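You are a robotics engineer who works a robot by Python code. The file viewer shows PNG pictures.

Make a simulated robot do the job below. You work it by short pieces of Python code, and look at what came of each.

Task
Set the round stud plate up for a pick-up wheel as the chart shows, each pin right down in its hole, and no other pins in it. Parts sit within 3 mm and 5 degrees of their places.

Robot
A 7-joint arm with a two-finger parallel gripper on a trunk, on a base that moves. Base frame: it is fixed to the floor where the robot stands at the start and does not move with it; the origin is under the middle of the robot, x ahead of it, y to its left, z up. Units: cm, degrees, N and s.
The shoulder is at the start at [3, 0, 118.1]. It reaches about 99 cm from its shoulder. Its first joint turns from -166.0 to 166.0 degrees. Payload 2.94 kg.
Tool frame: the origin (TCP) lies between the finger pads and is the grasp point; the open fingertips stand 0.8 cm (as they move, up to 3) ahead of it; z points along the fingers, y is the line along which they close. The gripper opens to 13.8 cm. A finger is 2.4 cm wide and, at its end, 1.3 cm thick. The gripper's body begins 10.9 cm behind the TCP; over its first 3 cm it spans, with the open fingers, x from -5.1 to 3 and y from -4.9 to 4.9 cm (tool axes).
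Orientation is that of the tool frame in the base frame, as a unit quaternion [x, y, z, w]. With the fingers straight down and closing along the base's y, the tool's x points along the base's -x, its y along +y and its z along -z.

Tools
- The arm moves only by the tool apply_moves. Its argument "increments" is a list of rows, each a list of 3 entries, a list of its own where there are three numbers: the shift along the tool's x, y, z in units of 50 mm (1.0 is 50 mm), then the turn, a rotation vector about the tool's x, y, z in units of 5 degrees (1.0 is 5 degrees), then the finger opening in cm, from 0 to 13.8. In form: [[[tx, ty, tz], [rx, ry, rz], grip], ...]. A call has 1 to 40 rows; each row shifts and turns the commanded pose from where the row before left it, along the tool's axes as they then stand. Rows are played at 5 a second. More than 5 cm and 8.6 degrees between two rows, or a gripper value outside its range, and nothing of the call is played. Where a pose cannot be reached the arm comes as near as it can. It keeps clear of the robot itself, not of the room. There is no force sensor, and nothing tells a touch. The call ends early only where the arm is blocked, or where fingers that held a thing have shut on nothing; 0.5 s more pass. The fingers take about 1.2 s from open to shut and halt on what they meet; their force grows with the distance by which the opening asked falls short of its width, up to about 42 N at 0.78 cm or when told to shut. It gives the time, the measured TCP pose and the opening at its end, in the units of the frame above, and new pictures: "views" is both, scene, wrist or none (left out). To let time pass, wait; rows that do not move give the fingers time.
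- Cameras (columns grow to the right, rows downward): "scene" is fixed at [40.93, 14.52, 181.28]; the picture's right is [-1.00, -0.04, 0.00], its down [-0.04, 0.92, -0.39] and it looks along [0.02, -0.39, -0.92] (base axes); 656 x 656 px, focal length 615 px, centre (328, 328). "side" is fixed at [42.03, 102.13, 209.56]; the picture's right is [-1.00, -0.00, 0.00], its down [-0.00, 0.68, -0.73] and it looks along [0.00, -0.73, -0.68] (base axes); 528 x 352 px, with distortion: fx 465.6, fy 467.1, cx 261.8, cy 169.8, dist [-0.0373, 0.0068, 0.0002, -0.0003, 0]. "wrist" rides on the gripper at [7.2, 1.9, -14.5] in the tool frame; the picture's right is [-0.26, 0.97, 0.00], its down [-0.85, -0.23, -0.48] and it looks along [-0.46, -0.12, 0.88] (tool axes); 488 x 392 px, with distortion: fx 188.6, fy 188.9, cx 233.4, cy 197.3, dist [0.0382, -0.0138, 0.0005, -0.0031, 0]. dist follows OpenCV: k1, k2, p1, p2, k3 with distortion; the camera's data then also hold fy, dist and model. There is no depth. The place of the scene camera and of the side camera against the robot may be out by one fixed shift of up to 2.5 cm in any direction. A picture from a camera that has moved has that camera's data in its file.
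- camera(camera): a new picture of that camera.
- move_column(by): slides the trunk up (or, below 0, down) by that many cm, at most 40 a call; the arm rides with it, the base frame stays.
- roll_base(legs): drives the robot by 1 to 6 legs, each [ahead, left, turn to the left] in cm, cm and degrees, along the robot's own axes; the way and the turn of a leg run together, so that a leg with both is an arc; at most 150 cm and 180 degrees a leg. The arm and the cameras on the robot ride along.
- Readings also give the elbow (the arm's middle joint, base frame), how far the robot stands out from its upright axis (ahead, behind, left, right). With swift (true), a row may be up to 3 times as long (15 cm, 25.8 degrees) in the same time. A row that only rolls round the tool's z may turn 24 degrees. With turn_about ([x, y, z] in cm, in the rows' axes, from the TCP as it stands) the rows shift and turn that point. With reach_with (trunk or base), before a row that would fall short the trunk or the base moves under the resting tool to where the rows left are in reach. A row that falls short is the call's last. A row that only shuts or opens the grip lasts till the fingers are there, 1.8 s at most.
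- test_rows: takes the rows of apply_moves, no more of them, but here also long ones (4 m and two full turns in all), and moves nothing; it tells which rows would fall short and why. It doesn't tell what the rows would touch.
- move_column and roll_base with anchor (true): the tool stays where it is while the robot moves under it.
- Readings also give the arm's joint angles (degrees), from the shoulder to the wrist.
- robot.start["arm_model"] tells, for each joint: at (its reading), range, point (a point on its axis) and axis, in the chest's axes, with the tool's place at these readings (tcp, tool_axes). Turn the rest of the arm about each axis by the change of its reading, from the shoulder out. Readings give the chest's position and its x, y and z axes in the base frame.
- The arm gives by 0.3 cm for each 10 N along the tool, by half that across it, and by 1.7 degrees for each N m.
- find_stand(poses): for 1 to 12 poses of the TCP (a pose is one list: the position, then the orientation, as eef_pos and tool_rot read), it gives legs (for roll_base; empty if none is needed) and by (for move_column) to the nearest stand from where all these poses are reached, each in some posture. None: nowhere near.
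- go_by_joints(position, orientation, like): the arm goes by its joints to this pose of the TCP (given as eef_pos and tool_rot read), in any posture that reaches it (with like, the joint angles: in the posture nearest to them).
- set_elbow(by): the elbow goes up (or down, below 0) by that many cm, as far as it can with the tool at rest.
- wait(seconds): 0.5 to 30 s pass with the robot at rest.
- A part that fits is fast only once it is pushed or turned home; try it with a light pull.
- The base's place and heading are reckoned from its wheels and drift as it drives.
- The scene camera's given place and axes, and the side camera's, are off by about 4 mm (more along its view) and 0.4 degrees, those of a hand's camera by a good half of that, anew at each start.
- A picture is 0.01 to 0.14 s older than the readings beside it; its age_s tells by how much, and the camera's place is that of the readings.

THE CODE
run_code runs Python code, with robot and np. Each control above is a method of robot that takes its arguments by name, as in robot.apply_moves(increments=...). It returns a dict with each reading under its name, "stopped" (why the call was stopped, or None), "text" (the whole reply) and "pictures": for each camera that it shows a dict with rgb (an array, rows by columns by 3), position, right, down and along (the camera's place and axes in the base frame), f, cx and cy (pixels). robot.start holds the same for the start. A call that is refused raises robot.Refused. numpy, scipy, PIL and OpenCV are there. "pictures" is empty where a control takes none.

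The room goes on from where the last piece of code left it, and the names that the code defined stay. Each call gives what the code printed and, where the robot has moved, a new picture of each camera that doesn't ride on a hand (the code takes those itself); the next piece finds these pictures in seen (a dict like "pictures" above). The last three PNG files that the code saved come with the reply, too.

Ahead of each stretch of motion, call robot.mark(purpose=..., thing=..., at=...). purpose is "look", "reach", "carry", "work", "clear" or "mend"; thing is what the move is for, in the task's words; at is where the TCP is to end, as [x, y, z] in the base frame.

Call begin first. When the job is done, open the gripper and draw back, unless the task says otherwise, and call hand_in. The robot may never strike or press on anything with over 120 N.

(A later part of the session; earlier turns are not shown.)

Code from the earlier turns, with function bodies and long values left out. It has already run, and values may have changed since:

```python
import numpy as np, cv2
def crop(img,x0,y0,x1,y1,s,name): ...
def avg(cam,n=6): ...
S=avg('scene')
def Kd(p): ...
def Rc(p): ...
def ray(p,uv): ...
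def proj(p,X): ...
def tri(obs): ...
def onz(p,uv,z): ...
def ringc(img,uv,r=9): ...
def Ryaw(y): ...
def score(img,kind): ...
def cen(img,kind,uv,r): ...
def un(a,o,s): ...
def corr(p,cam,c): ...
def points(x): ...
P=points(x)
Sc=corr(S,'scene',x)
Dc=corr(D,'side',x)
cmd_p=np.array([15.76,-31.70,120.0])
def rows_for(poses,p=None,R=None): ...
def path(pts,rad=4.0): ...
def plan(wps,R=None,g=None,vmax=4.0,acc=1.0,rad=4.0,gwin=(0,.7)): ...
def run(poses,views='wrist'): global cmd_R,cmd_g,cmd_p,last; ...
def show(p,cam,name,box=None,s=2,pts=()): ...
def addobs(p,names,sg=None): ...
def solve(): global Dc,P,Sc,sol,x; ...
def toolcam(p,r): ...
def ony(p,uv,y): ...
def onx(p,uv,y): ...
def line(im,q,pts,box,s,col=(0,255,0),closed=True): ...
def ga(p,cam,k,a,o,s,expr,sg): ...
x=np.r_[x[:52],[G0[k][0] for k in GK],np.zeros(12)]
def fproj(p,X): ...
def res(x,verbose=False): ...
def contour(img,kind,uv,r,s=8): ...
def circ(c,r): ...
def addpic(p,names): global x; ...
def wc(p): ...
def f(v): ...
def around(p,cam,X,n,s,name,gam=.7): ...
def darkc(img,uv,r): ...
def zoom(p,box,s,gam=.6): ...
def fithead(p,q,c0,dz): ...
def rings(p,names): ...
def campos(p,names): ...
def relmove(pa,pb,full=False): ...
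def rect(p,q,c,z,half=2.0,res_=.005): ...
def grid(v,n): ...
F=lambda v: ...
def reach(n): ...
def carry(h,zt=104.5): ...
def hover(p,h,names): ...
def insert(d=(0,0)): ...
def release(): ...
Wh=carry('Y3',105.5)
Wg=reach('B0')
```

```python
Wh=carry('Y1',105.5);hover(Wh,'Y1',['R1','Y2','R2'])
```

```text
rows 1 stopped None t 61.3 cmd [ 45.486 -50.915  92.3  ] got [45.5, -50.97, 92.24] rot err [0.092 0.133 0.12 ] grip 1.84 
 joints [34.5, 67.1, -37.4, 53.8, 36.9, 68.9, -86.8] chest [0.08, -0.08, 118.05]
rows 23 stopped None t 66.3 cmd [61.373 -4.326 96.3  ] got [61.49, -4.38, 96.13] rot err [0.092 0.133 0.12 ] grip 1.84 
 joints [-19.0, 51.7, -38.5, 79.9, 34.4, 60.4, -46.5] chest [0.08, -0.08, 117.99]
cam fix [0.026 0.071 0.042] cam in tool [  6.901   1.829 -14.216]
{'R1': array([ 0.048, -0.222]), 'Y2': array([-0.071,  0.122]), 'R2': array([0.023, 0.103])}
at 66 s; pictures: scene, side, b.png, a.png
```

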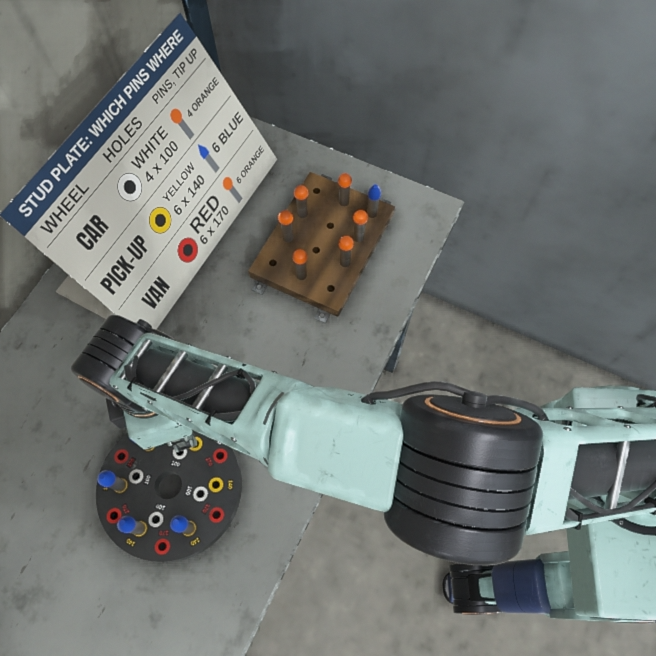

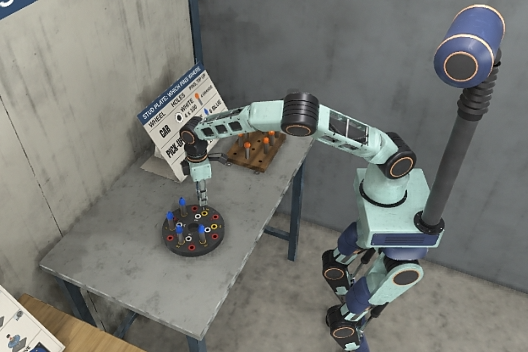

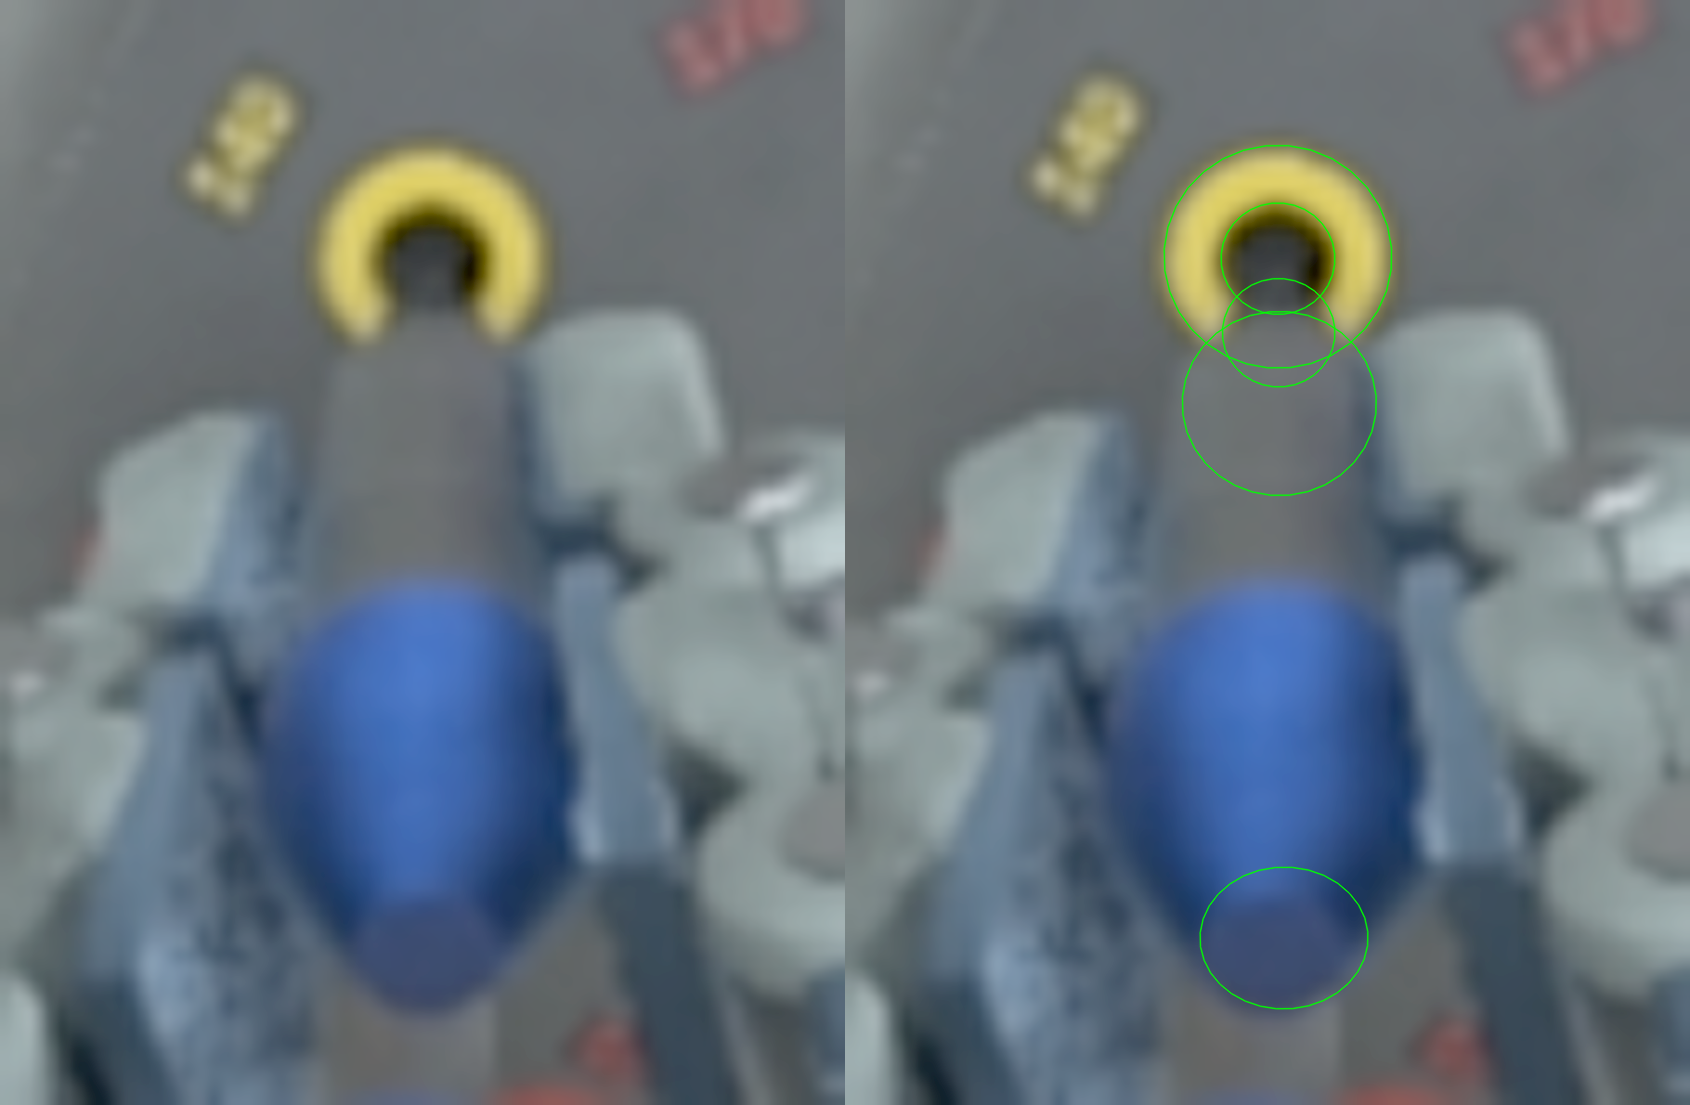

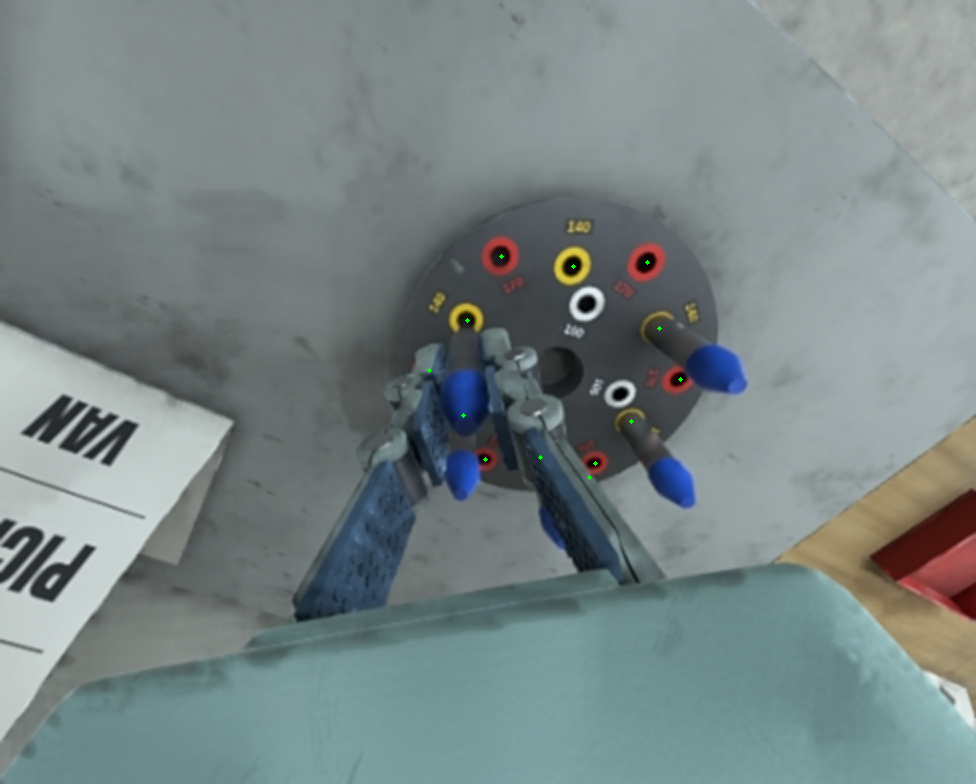

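```python
Wi=insert((.01,.01))
```

```text
rows 8 stopped None t 68.1 cmd [61.383 -4.316 91.8  ] got [61.41, -4.25, 92.15] rot err [0.   0.   0.12] grip 1.84 
 joints [-17.9, 55.0, -36.3, 80.3, 35.5, 56.5, -47.1] chest [-0.18, -0.03, 117.97]
at 68 s; pictures: scene, side, c.png
```

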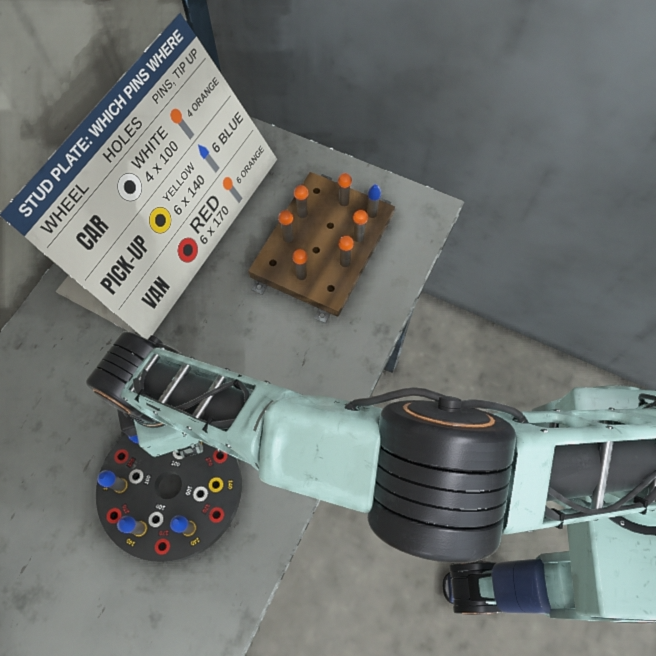

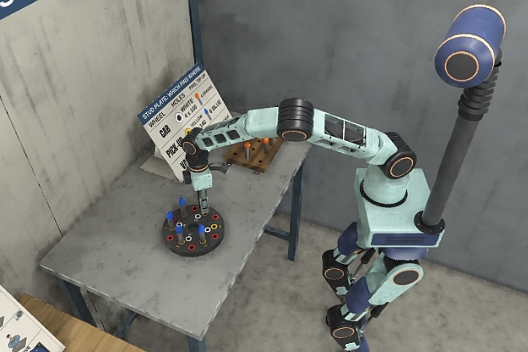

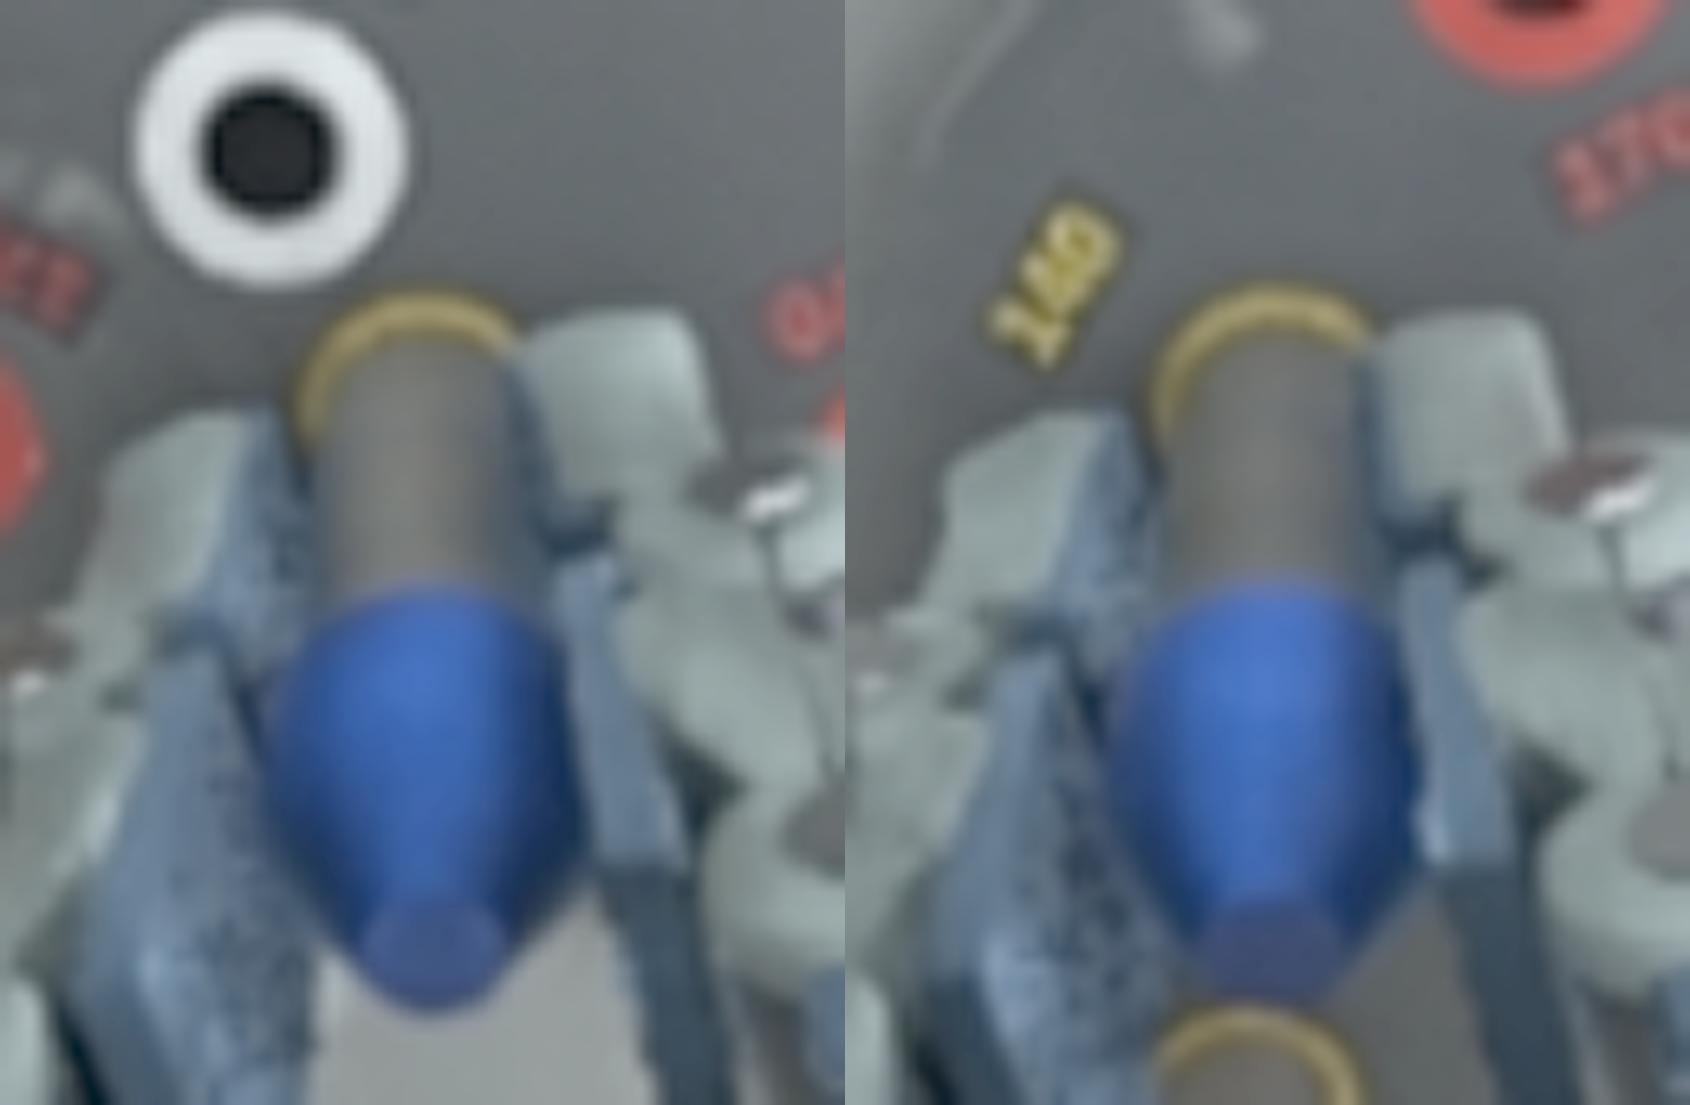

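```python
release()
Wg=reach('B1')
show(Wg,'wrist','a.png',(100,90,370,300),4,pts=list(P.values()))
```

```text
rows 2 stopped None t 68.8 cmd [61.383 -4.316 92.35 ] got [61.43, -4.22, 92.18] rot err [0.   0.   0.12] grip 3.79 
 joints [-18.0, 54.7, -36.3, 80.5, 35.4, 56.4, -47.1] chest [-0.08, -0.04, 117.96]
rows 23 stopped None t 73.8 cmd [ 35.393 -46.49   92.3  ] got [35.43, -46.51, 92.17] rot err [0.   0.   0.12] grip 3.79 
 joints [31.0, 53.0, -37.3, 85.5, 36.6, 54.2, -99.8] chest [-0.02, 0.13, 118.13]
at 74 s; pictures: scene, side, a.png
```

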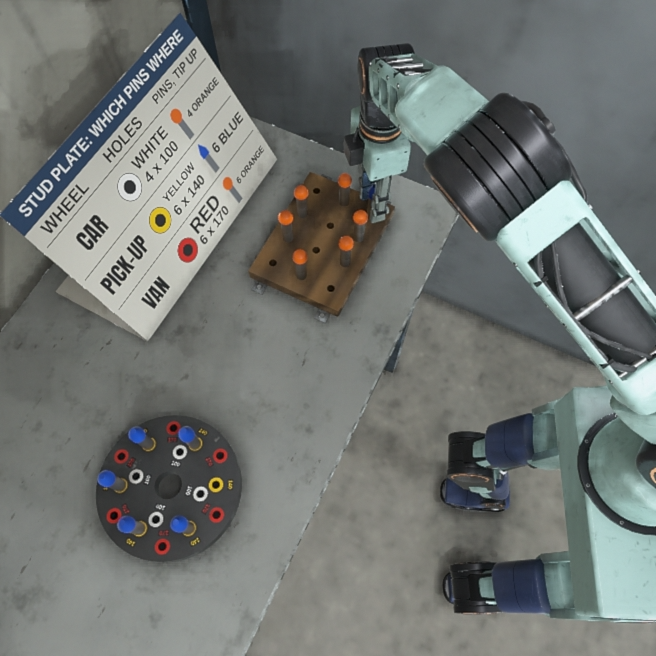

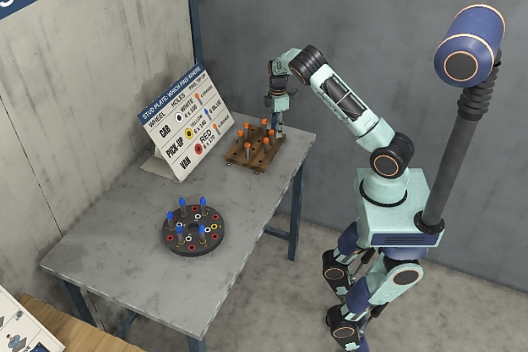

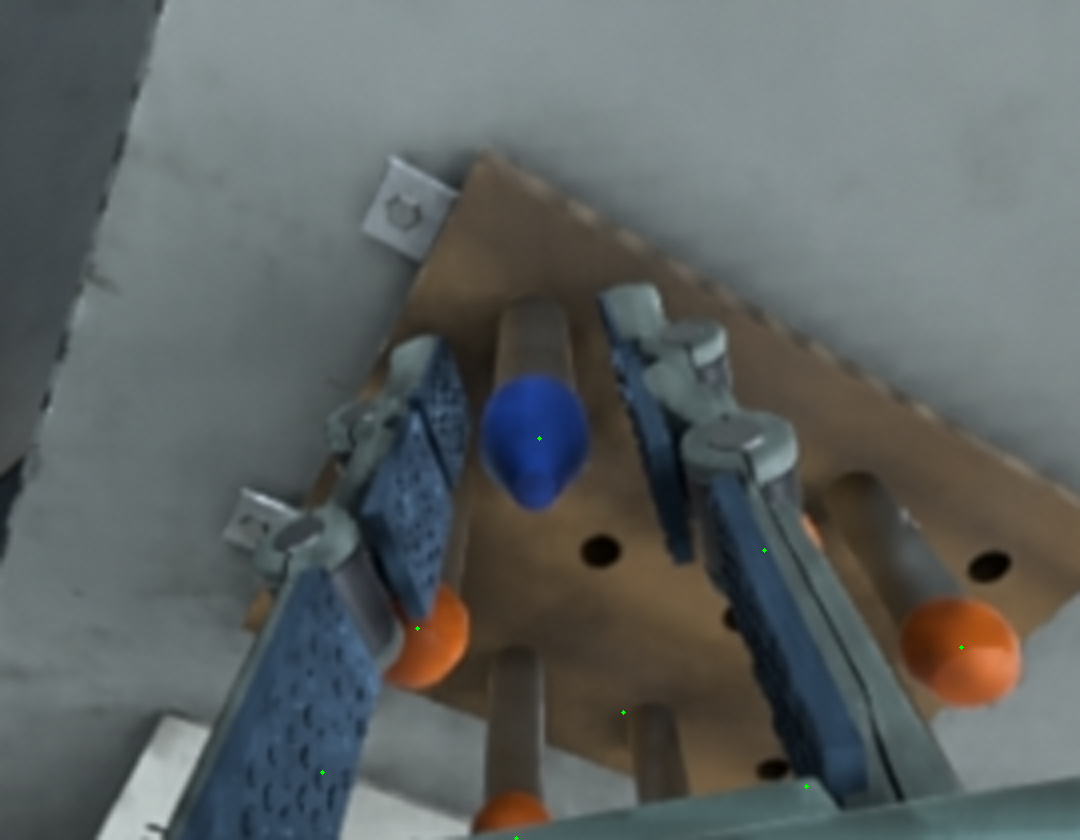

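```python
Wh=carry('Y2',105.5);hover(Wh,'Y2',['R1','R2','R0'])
```

```text
rows 1 stopped None t 74.5 cmd [ 35.393 -46.49   92.3  ] got [35.38, -46.5, 92.2] rot err [0.   0.   0.12] grip 1.84 
 joints [31.0, 52.9, -37.3, 85.6, 36.6, 54.2, -99.8] chest [-0.03, 0.13, 118.13]
rows 24 stopped None t 79.6 cmd [57.57   1.556 96.3  ] got [57.66, 1.51, 96.19] rot err [0.   0.   0.12] grip 1.84 
 joints [-27.6, 46.5, -38.6, 90.1, 33.4, 55.5, -42.3] chest [-0.01, 0.13, 118.1]
Traceback (most recent call last):
  File "code36", line 2, in <module>
    Wh=carry('Y2',105.5);hover(Wh,'Y2',['R1','R2','R0'])
                         ~~~~~^^^^^^^^^^^^^^^^^^^^^^^^^^
  File "code24", line 12, in hover
    q=corr(p,'wrist',x);c0=q['position'].copy();q['position']=campos(p,names);print('cam fix',q['position']-c0,'cam in tool',cmd_R.inv().apply(q['position']-cmd_p))
                                                              ~~~~~~^^^^^^^^^
  File "code18", line 11, in campos
    return least_squares(f,q['position'].copy()).x
           ~~~~~~~~~~~~~^^^^^^^^^^^^^^^^^^^^^^^^
  File "code18", line 10, in f
    q['position']=c;return np.concatenate([fproj(q,P[n])-o[n] for n in names])
                                           ~~~~~~~~~~~~~^~~~~
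TypeError: unsupported operand type(s) for -: 'float' and 'NoneType'
at 80 s; pictures: scene, side
```

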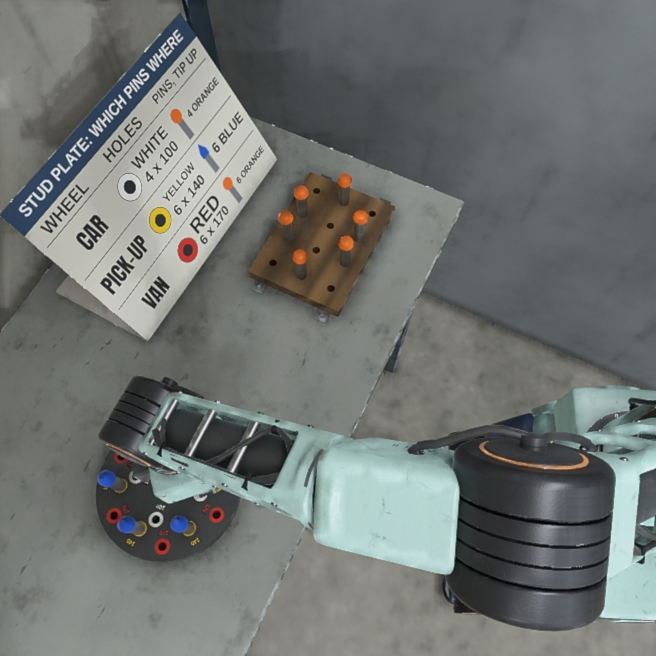

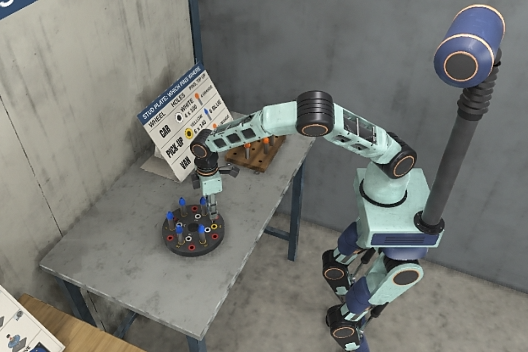

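```python
hover(Wh,'Y2',['R1','R2'])
```

```text
cam fix [ 0.038 -0.002  0.114] cam in tool [  6.787   1.888 -14.257]
{'R1': array([ 0.004, -0.075]), 'R2': array([-0.003,  0.076])}
at 80 s; pictures: b.png, a.png
```

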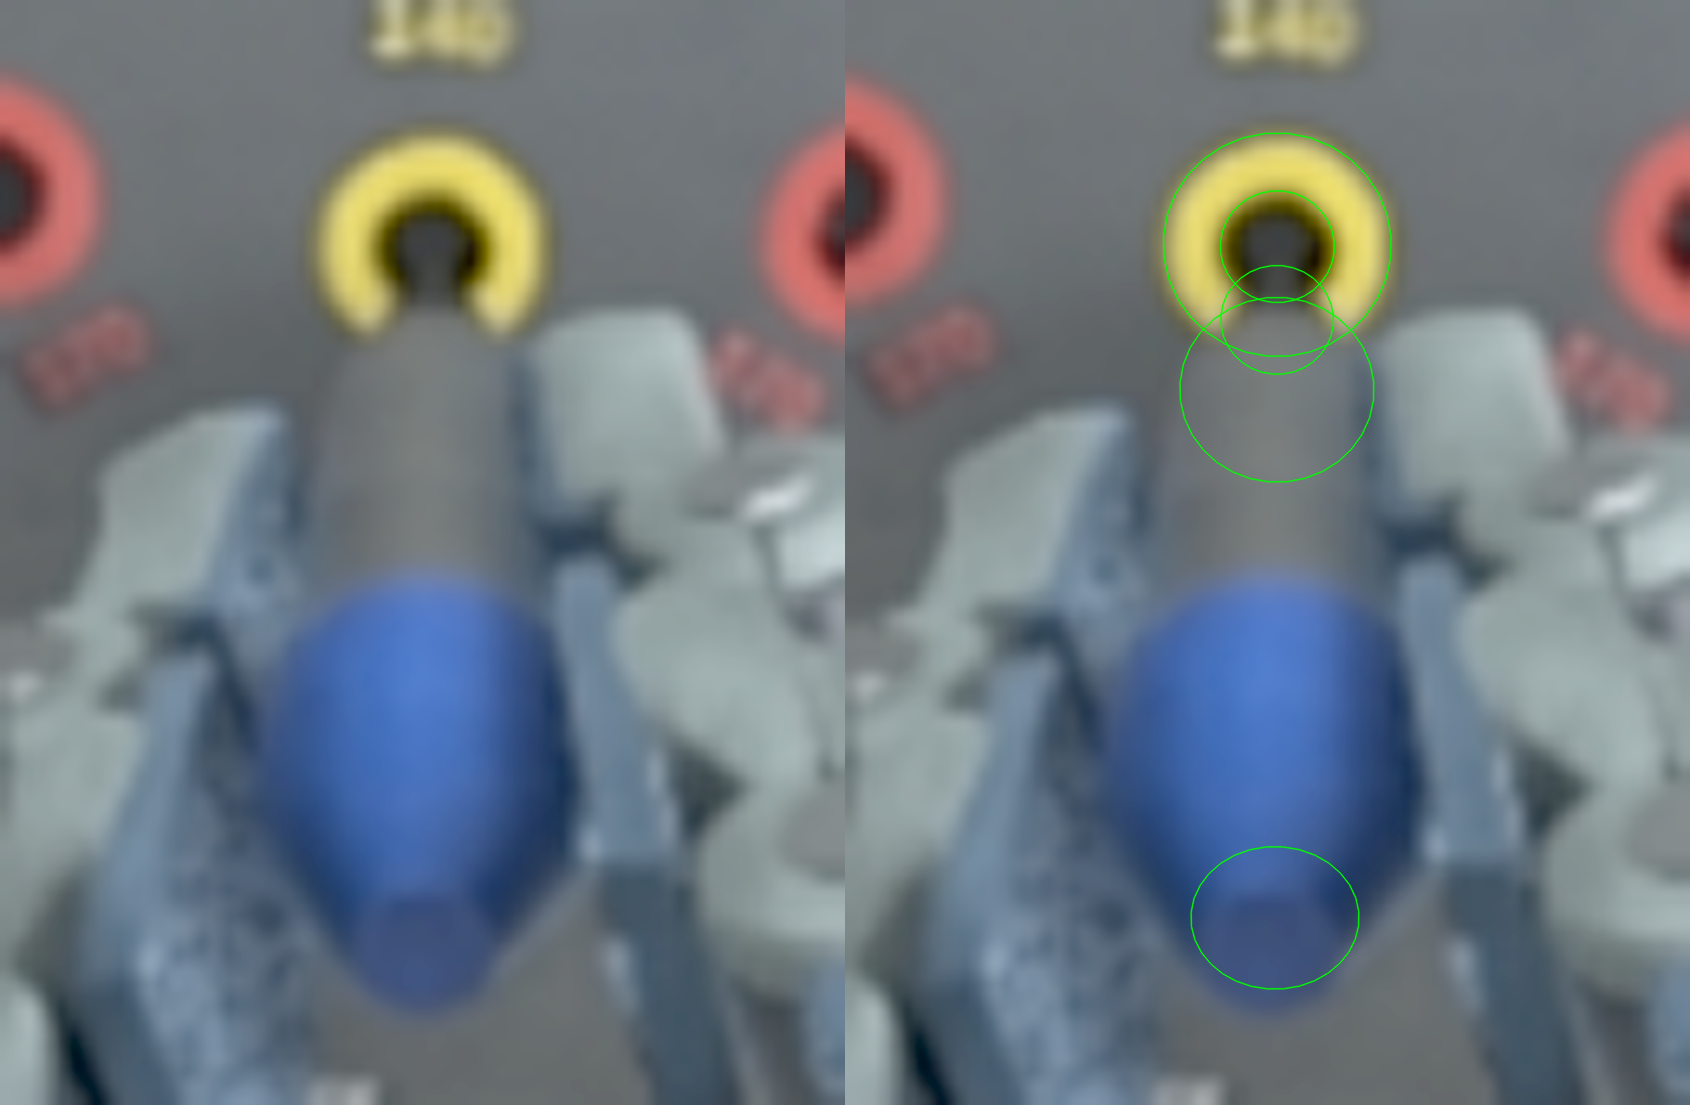

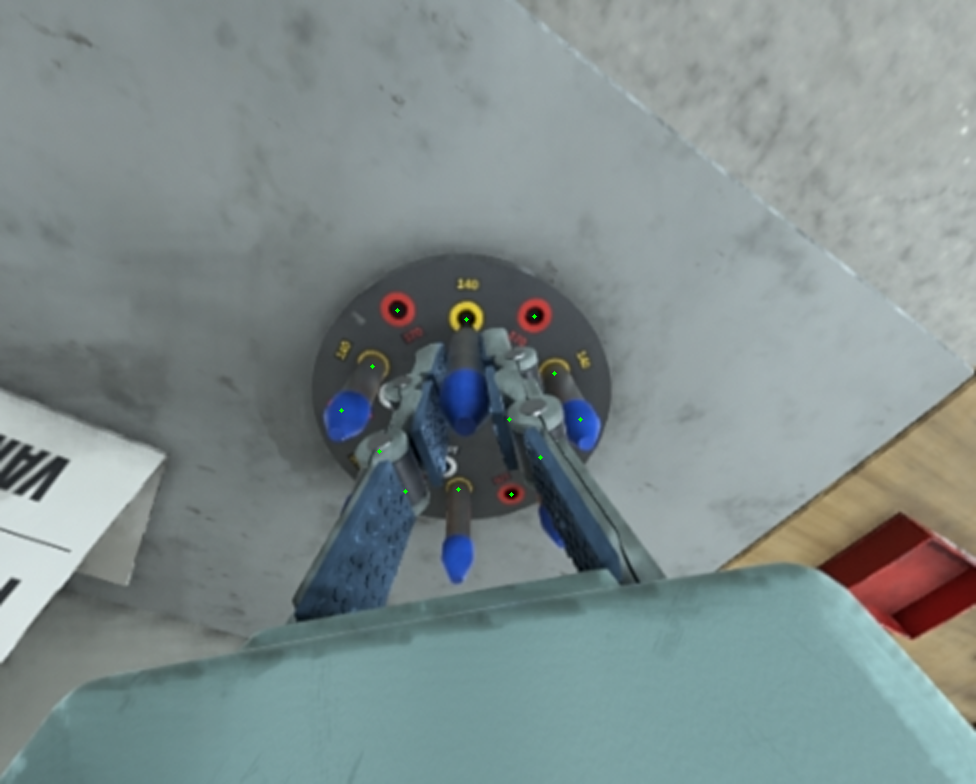

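```python
Wi=insert((-.08,-.01))
```

```text
rows 8 stopped None t 81.4 cmd [57.49   1.546 91.8  ] got [57.54, 1.59, 92.06] rot err [-0.092 -0.133  0.12 ] grip 1.84 
 joints [-26.0, 49.9, -35.9, 90.8, 35.2, 51.1, -43.5] chest [0.02, -0.04, 117.95]
at 81 s; pictures: scene, side, c.png
```

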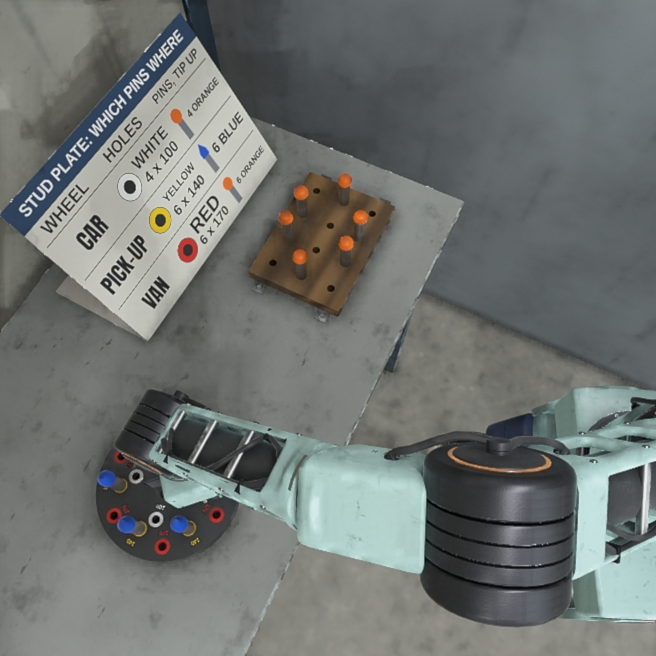

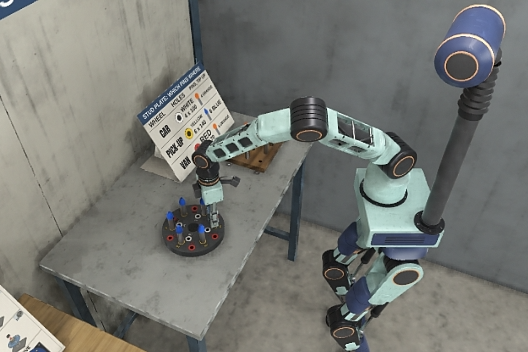

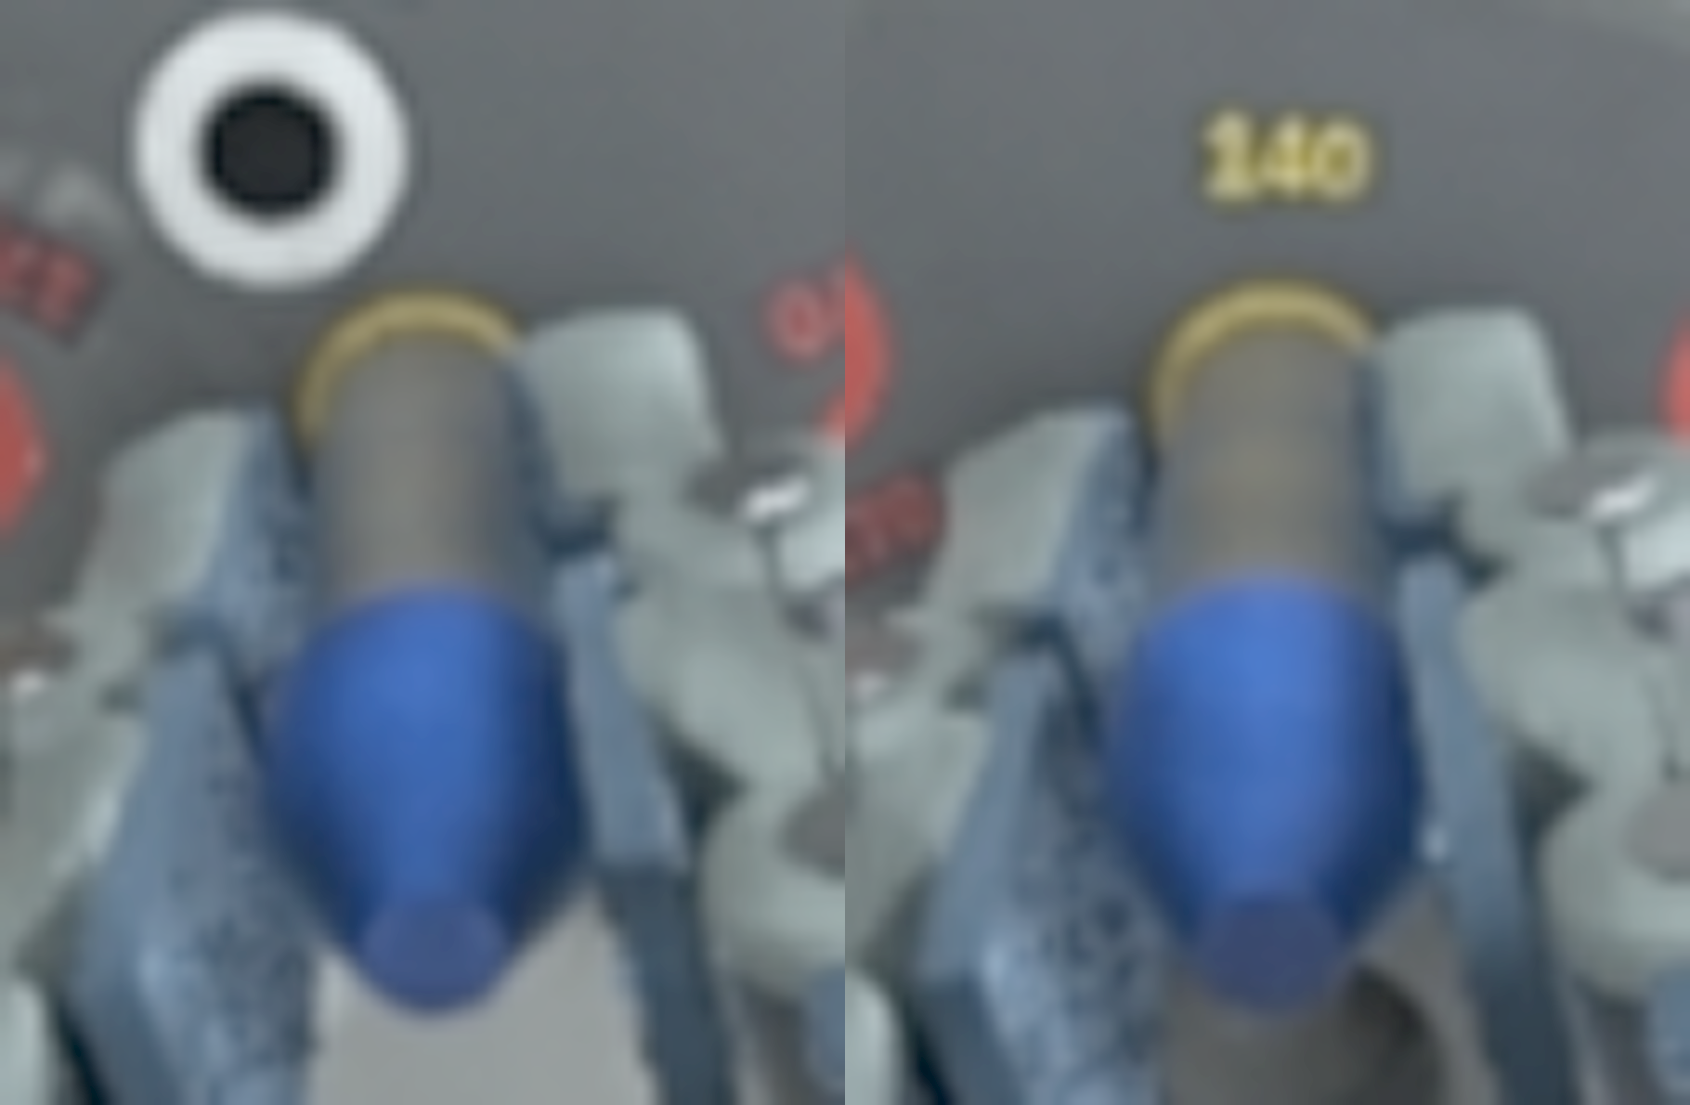

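```python
release()
tgt=np.array([47,-10,110.])
robot.mark(purpose='clear',thing='stud plate',at=F(tgt))
run(plan([np.r_[cmd_p[:2],107],tgt],g=13.8,vmax=3.5,acc=.6,rad=[(6,7)],gwin=(.33,.9)),views='none')
Sx=avg('scene',5);Dx=avg('side',6);Wx=avg('wrist',4)
around(Sx,'scene',x[21:24],85,6,'b.png',1);around(Dx,'side',x[21:24]+[0,0,3],42,11,'c.png',1);show(Wx,'wrist','a.png',s=2)
for i in range(6):
    X0=np.r_[P['Y%d'%i][:2],x[26]]
    X,e=tri([(Sc,cen(Sx['rgb'],'b',proj(Sc,X0),13)),(Dc,cen(Dx['rgb'],'b',proj(Dc,X0),6))])
    d=X-X0;print('Y%d'%i,'head offset',d,'tilt',np.degrees(np.hypot(*d[:2])/6.3).round(1))
for i in range(6):
    u=proj(Sc,P['O%d'%i]);print('O%d'%i,cen(Sx['rgb'],'o',u,10)-cen(S['rgb'],'o',u,10),end='; ')
for n in('R1','R2','R3','R5'):
    u=proj(Sc,P[n]);print(n,cen(Sx['rgb'],'r',u,8.5)-cen(S['rgb'],'r',u,8.5),end='; ')
```

```text
rows 2 stopped None t 82.1 cmd [57.49   1.546 92.35 ] got [57.56, 1.63, 92.35] rot err [-0.092 -0.133  0.12 ] grip 3.77 
 joints [-26.1, 49.6, -35.9, 91.0, 35.0, 51.1, -43.3] chest [-0.01, -0.01, 118.08]
rows 14 stopped None t 85.4 cmd [ 47. -10. 110.] got [47.07, -10.01, 109.79] rot err [0.113 0.02  0.12 ] grip 13.8 
 joints [-27.6, 22.6, -50.1, 104.0, 19.5, 62.5, -50.2] chest [-0.01, 0.0, 118.06]
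b.png (np.int64(82), np.int64(399), np.int64(252), np.int64(569)) 6
c.png (np.int64(149), np.int64(178), np.int64(233), np.int64(262)) 11
Y0 head offset [-0.105  0.231  0.114] tilt 2.3
Y1 head offset [-0.043  0.193  0.019] tilt 1.8
Y2 head offset [-0.075  0.153  0.051] tilt 1.5
Y3 head offset [-0.086  0.113 -0.02 ] tilt 1.3
Y4 head offset [-0.094  0.124  0.105] tilt 1.4
Y5 head offset [-0.061  0.137 -0.042] tilt 1.4
O0 [-0.025  0.123]; O1 [ 0.109 -0.07 ]; Traceback (most recent call last):
  File "code39", line 13, in <module>
    u=proj(Sc,P['O%d'%i]);print('O%d'%i,cen(Sx['rgb'],'o',u,10)-cen(S['rgb'],'o',u,10),end='; ')
                                        ~~~~~~~~~~~~~~~~~~~~~~~^~~~~~~~~~~~~~~~~~~~~~~
TypeError: unsupported operand type(s) for -: 'NoneType' and 'float'
at 85 s; pictures: scene, side, b.png, c.png, a.png
```

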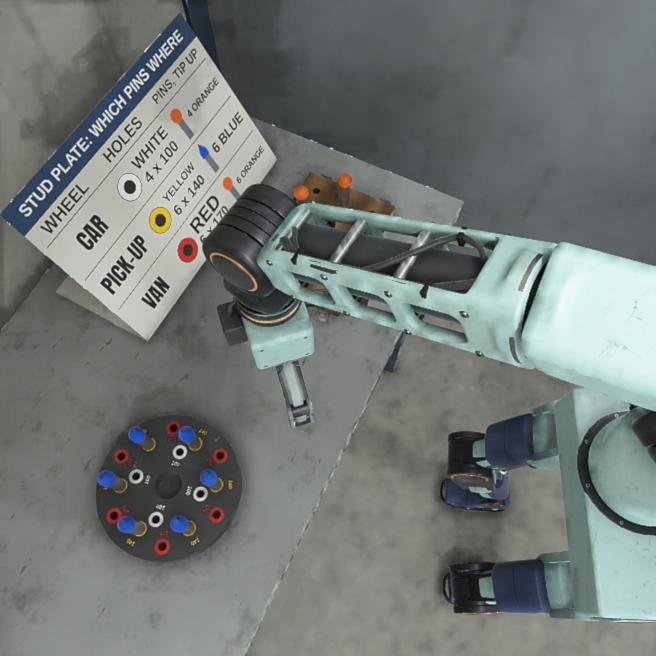

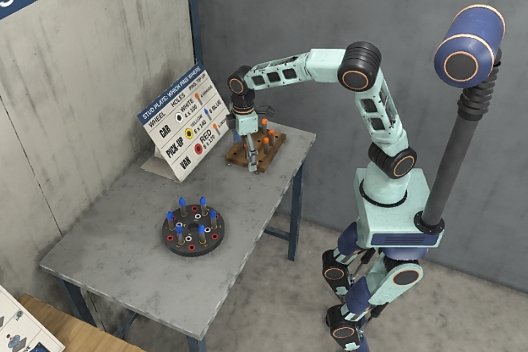

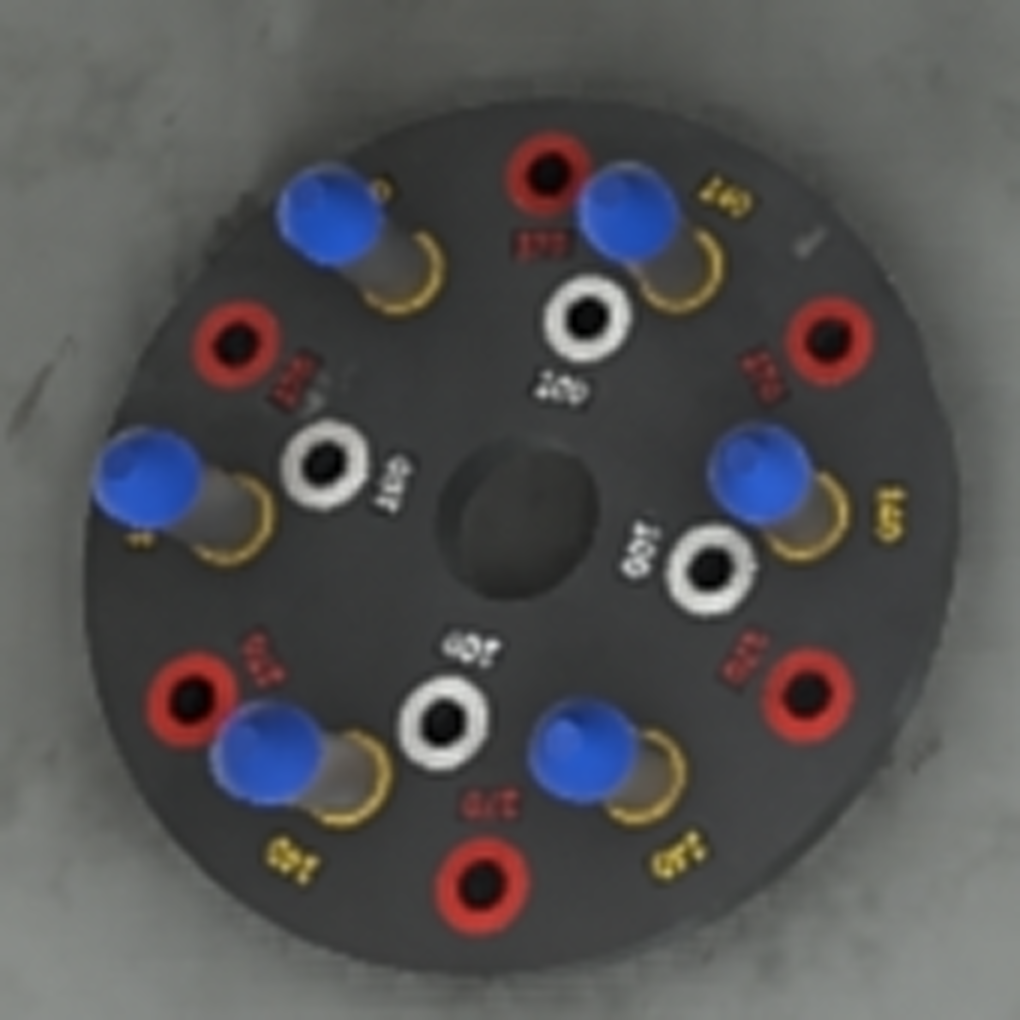

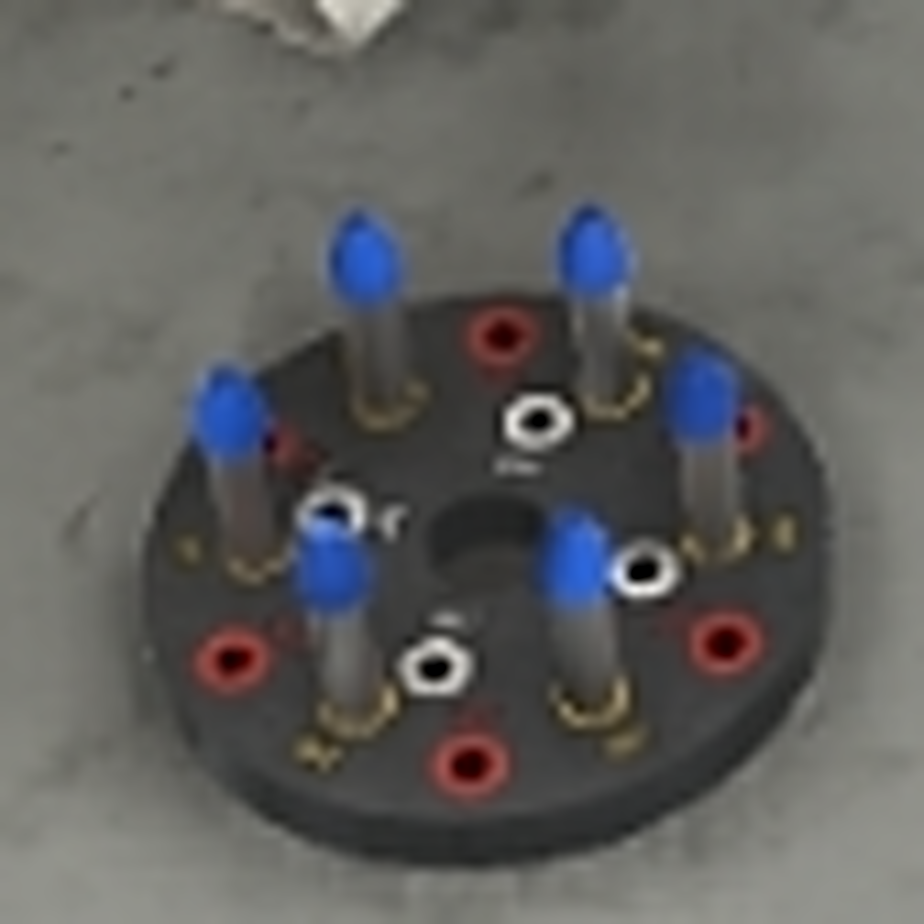

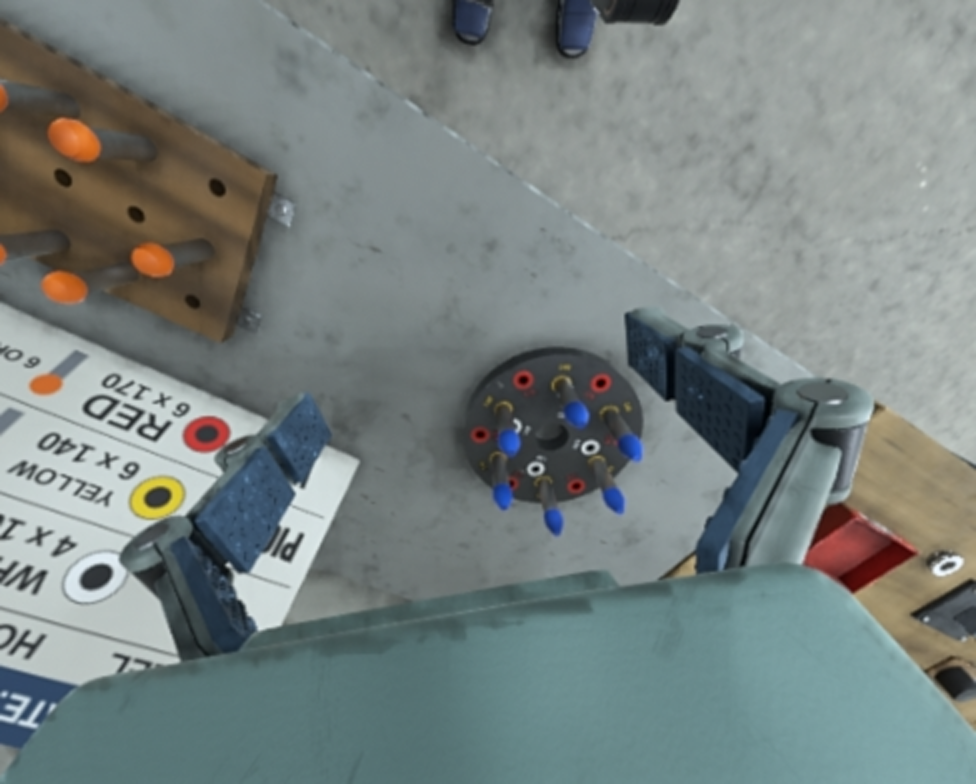

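Request:
hand_in()

```text
Handed in.
```

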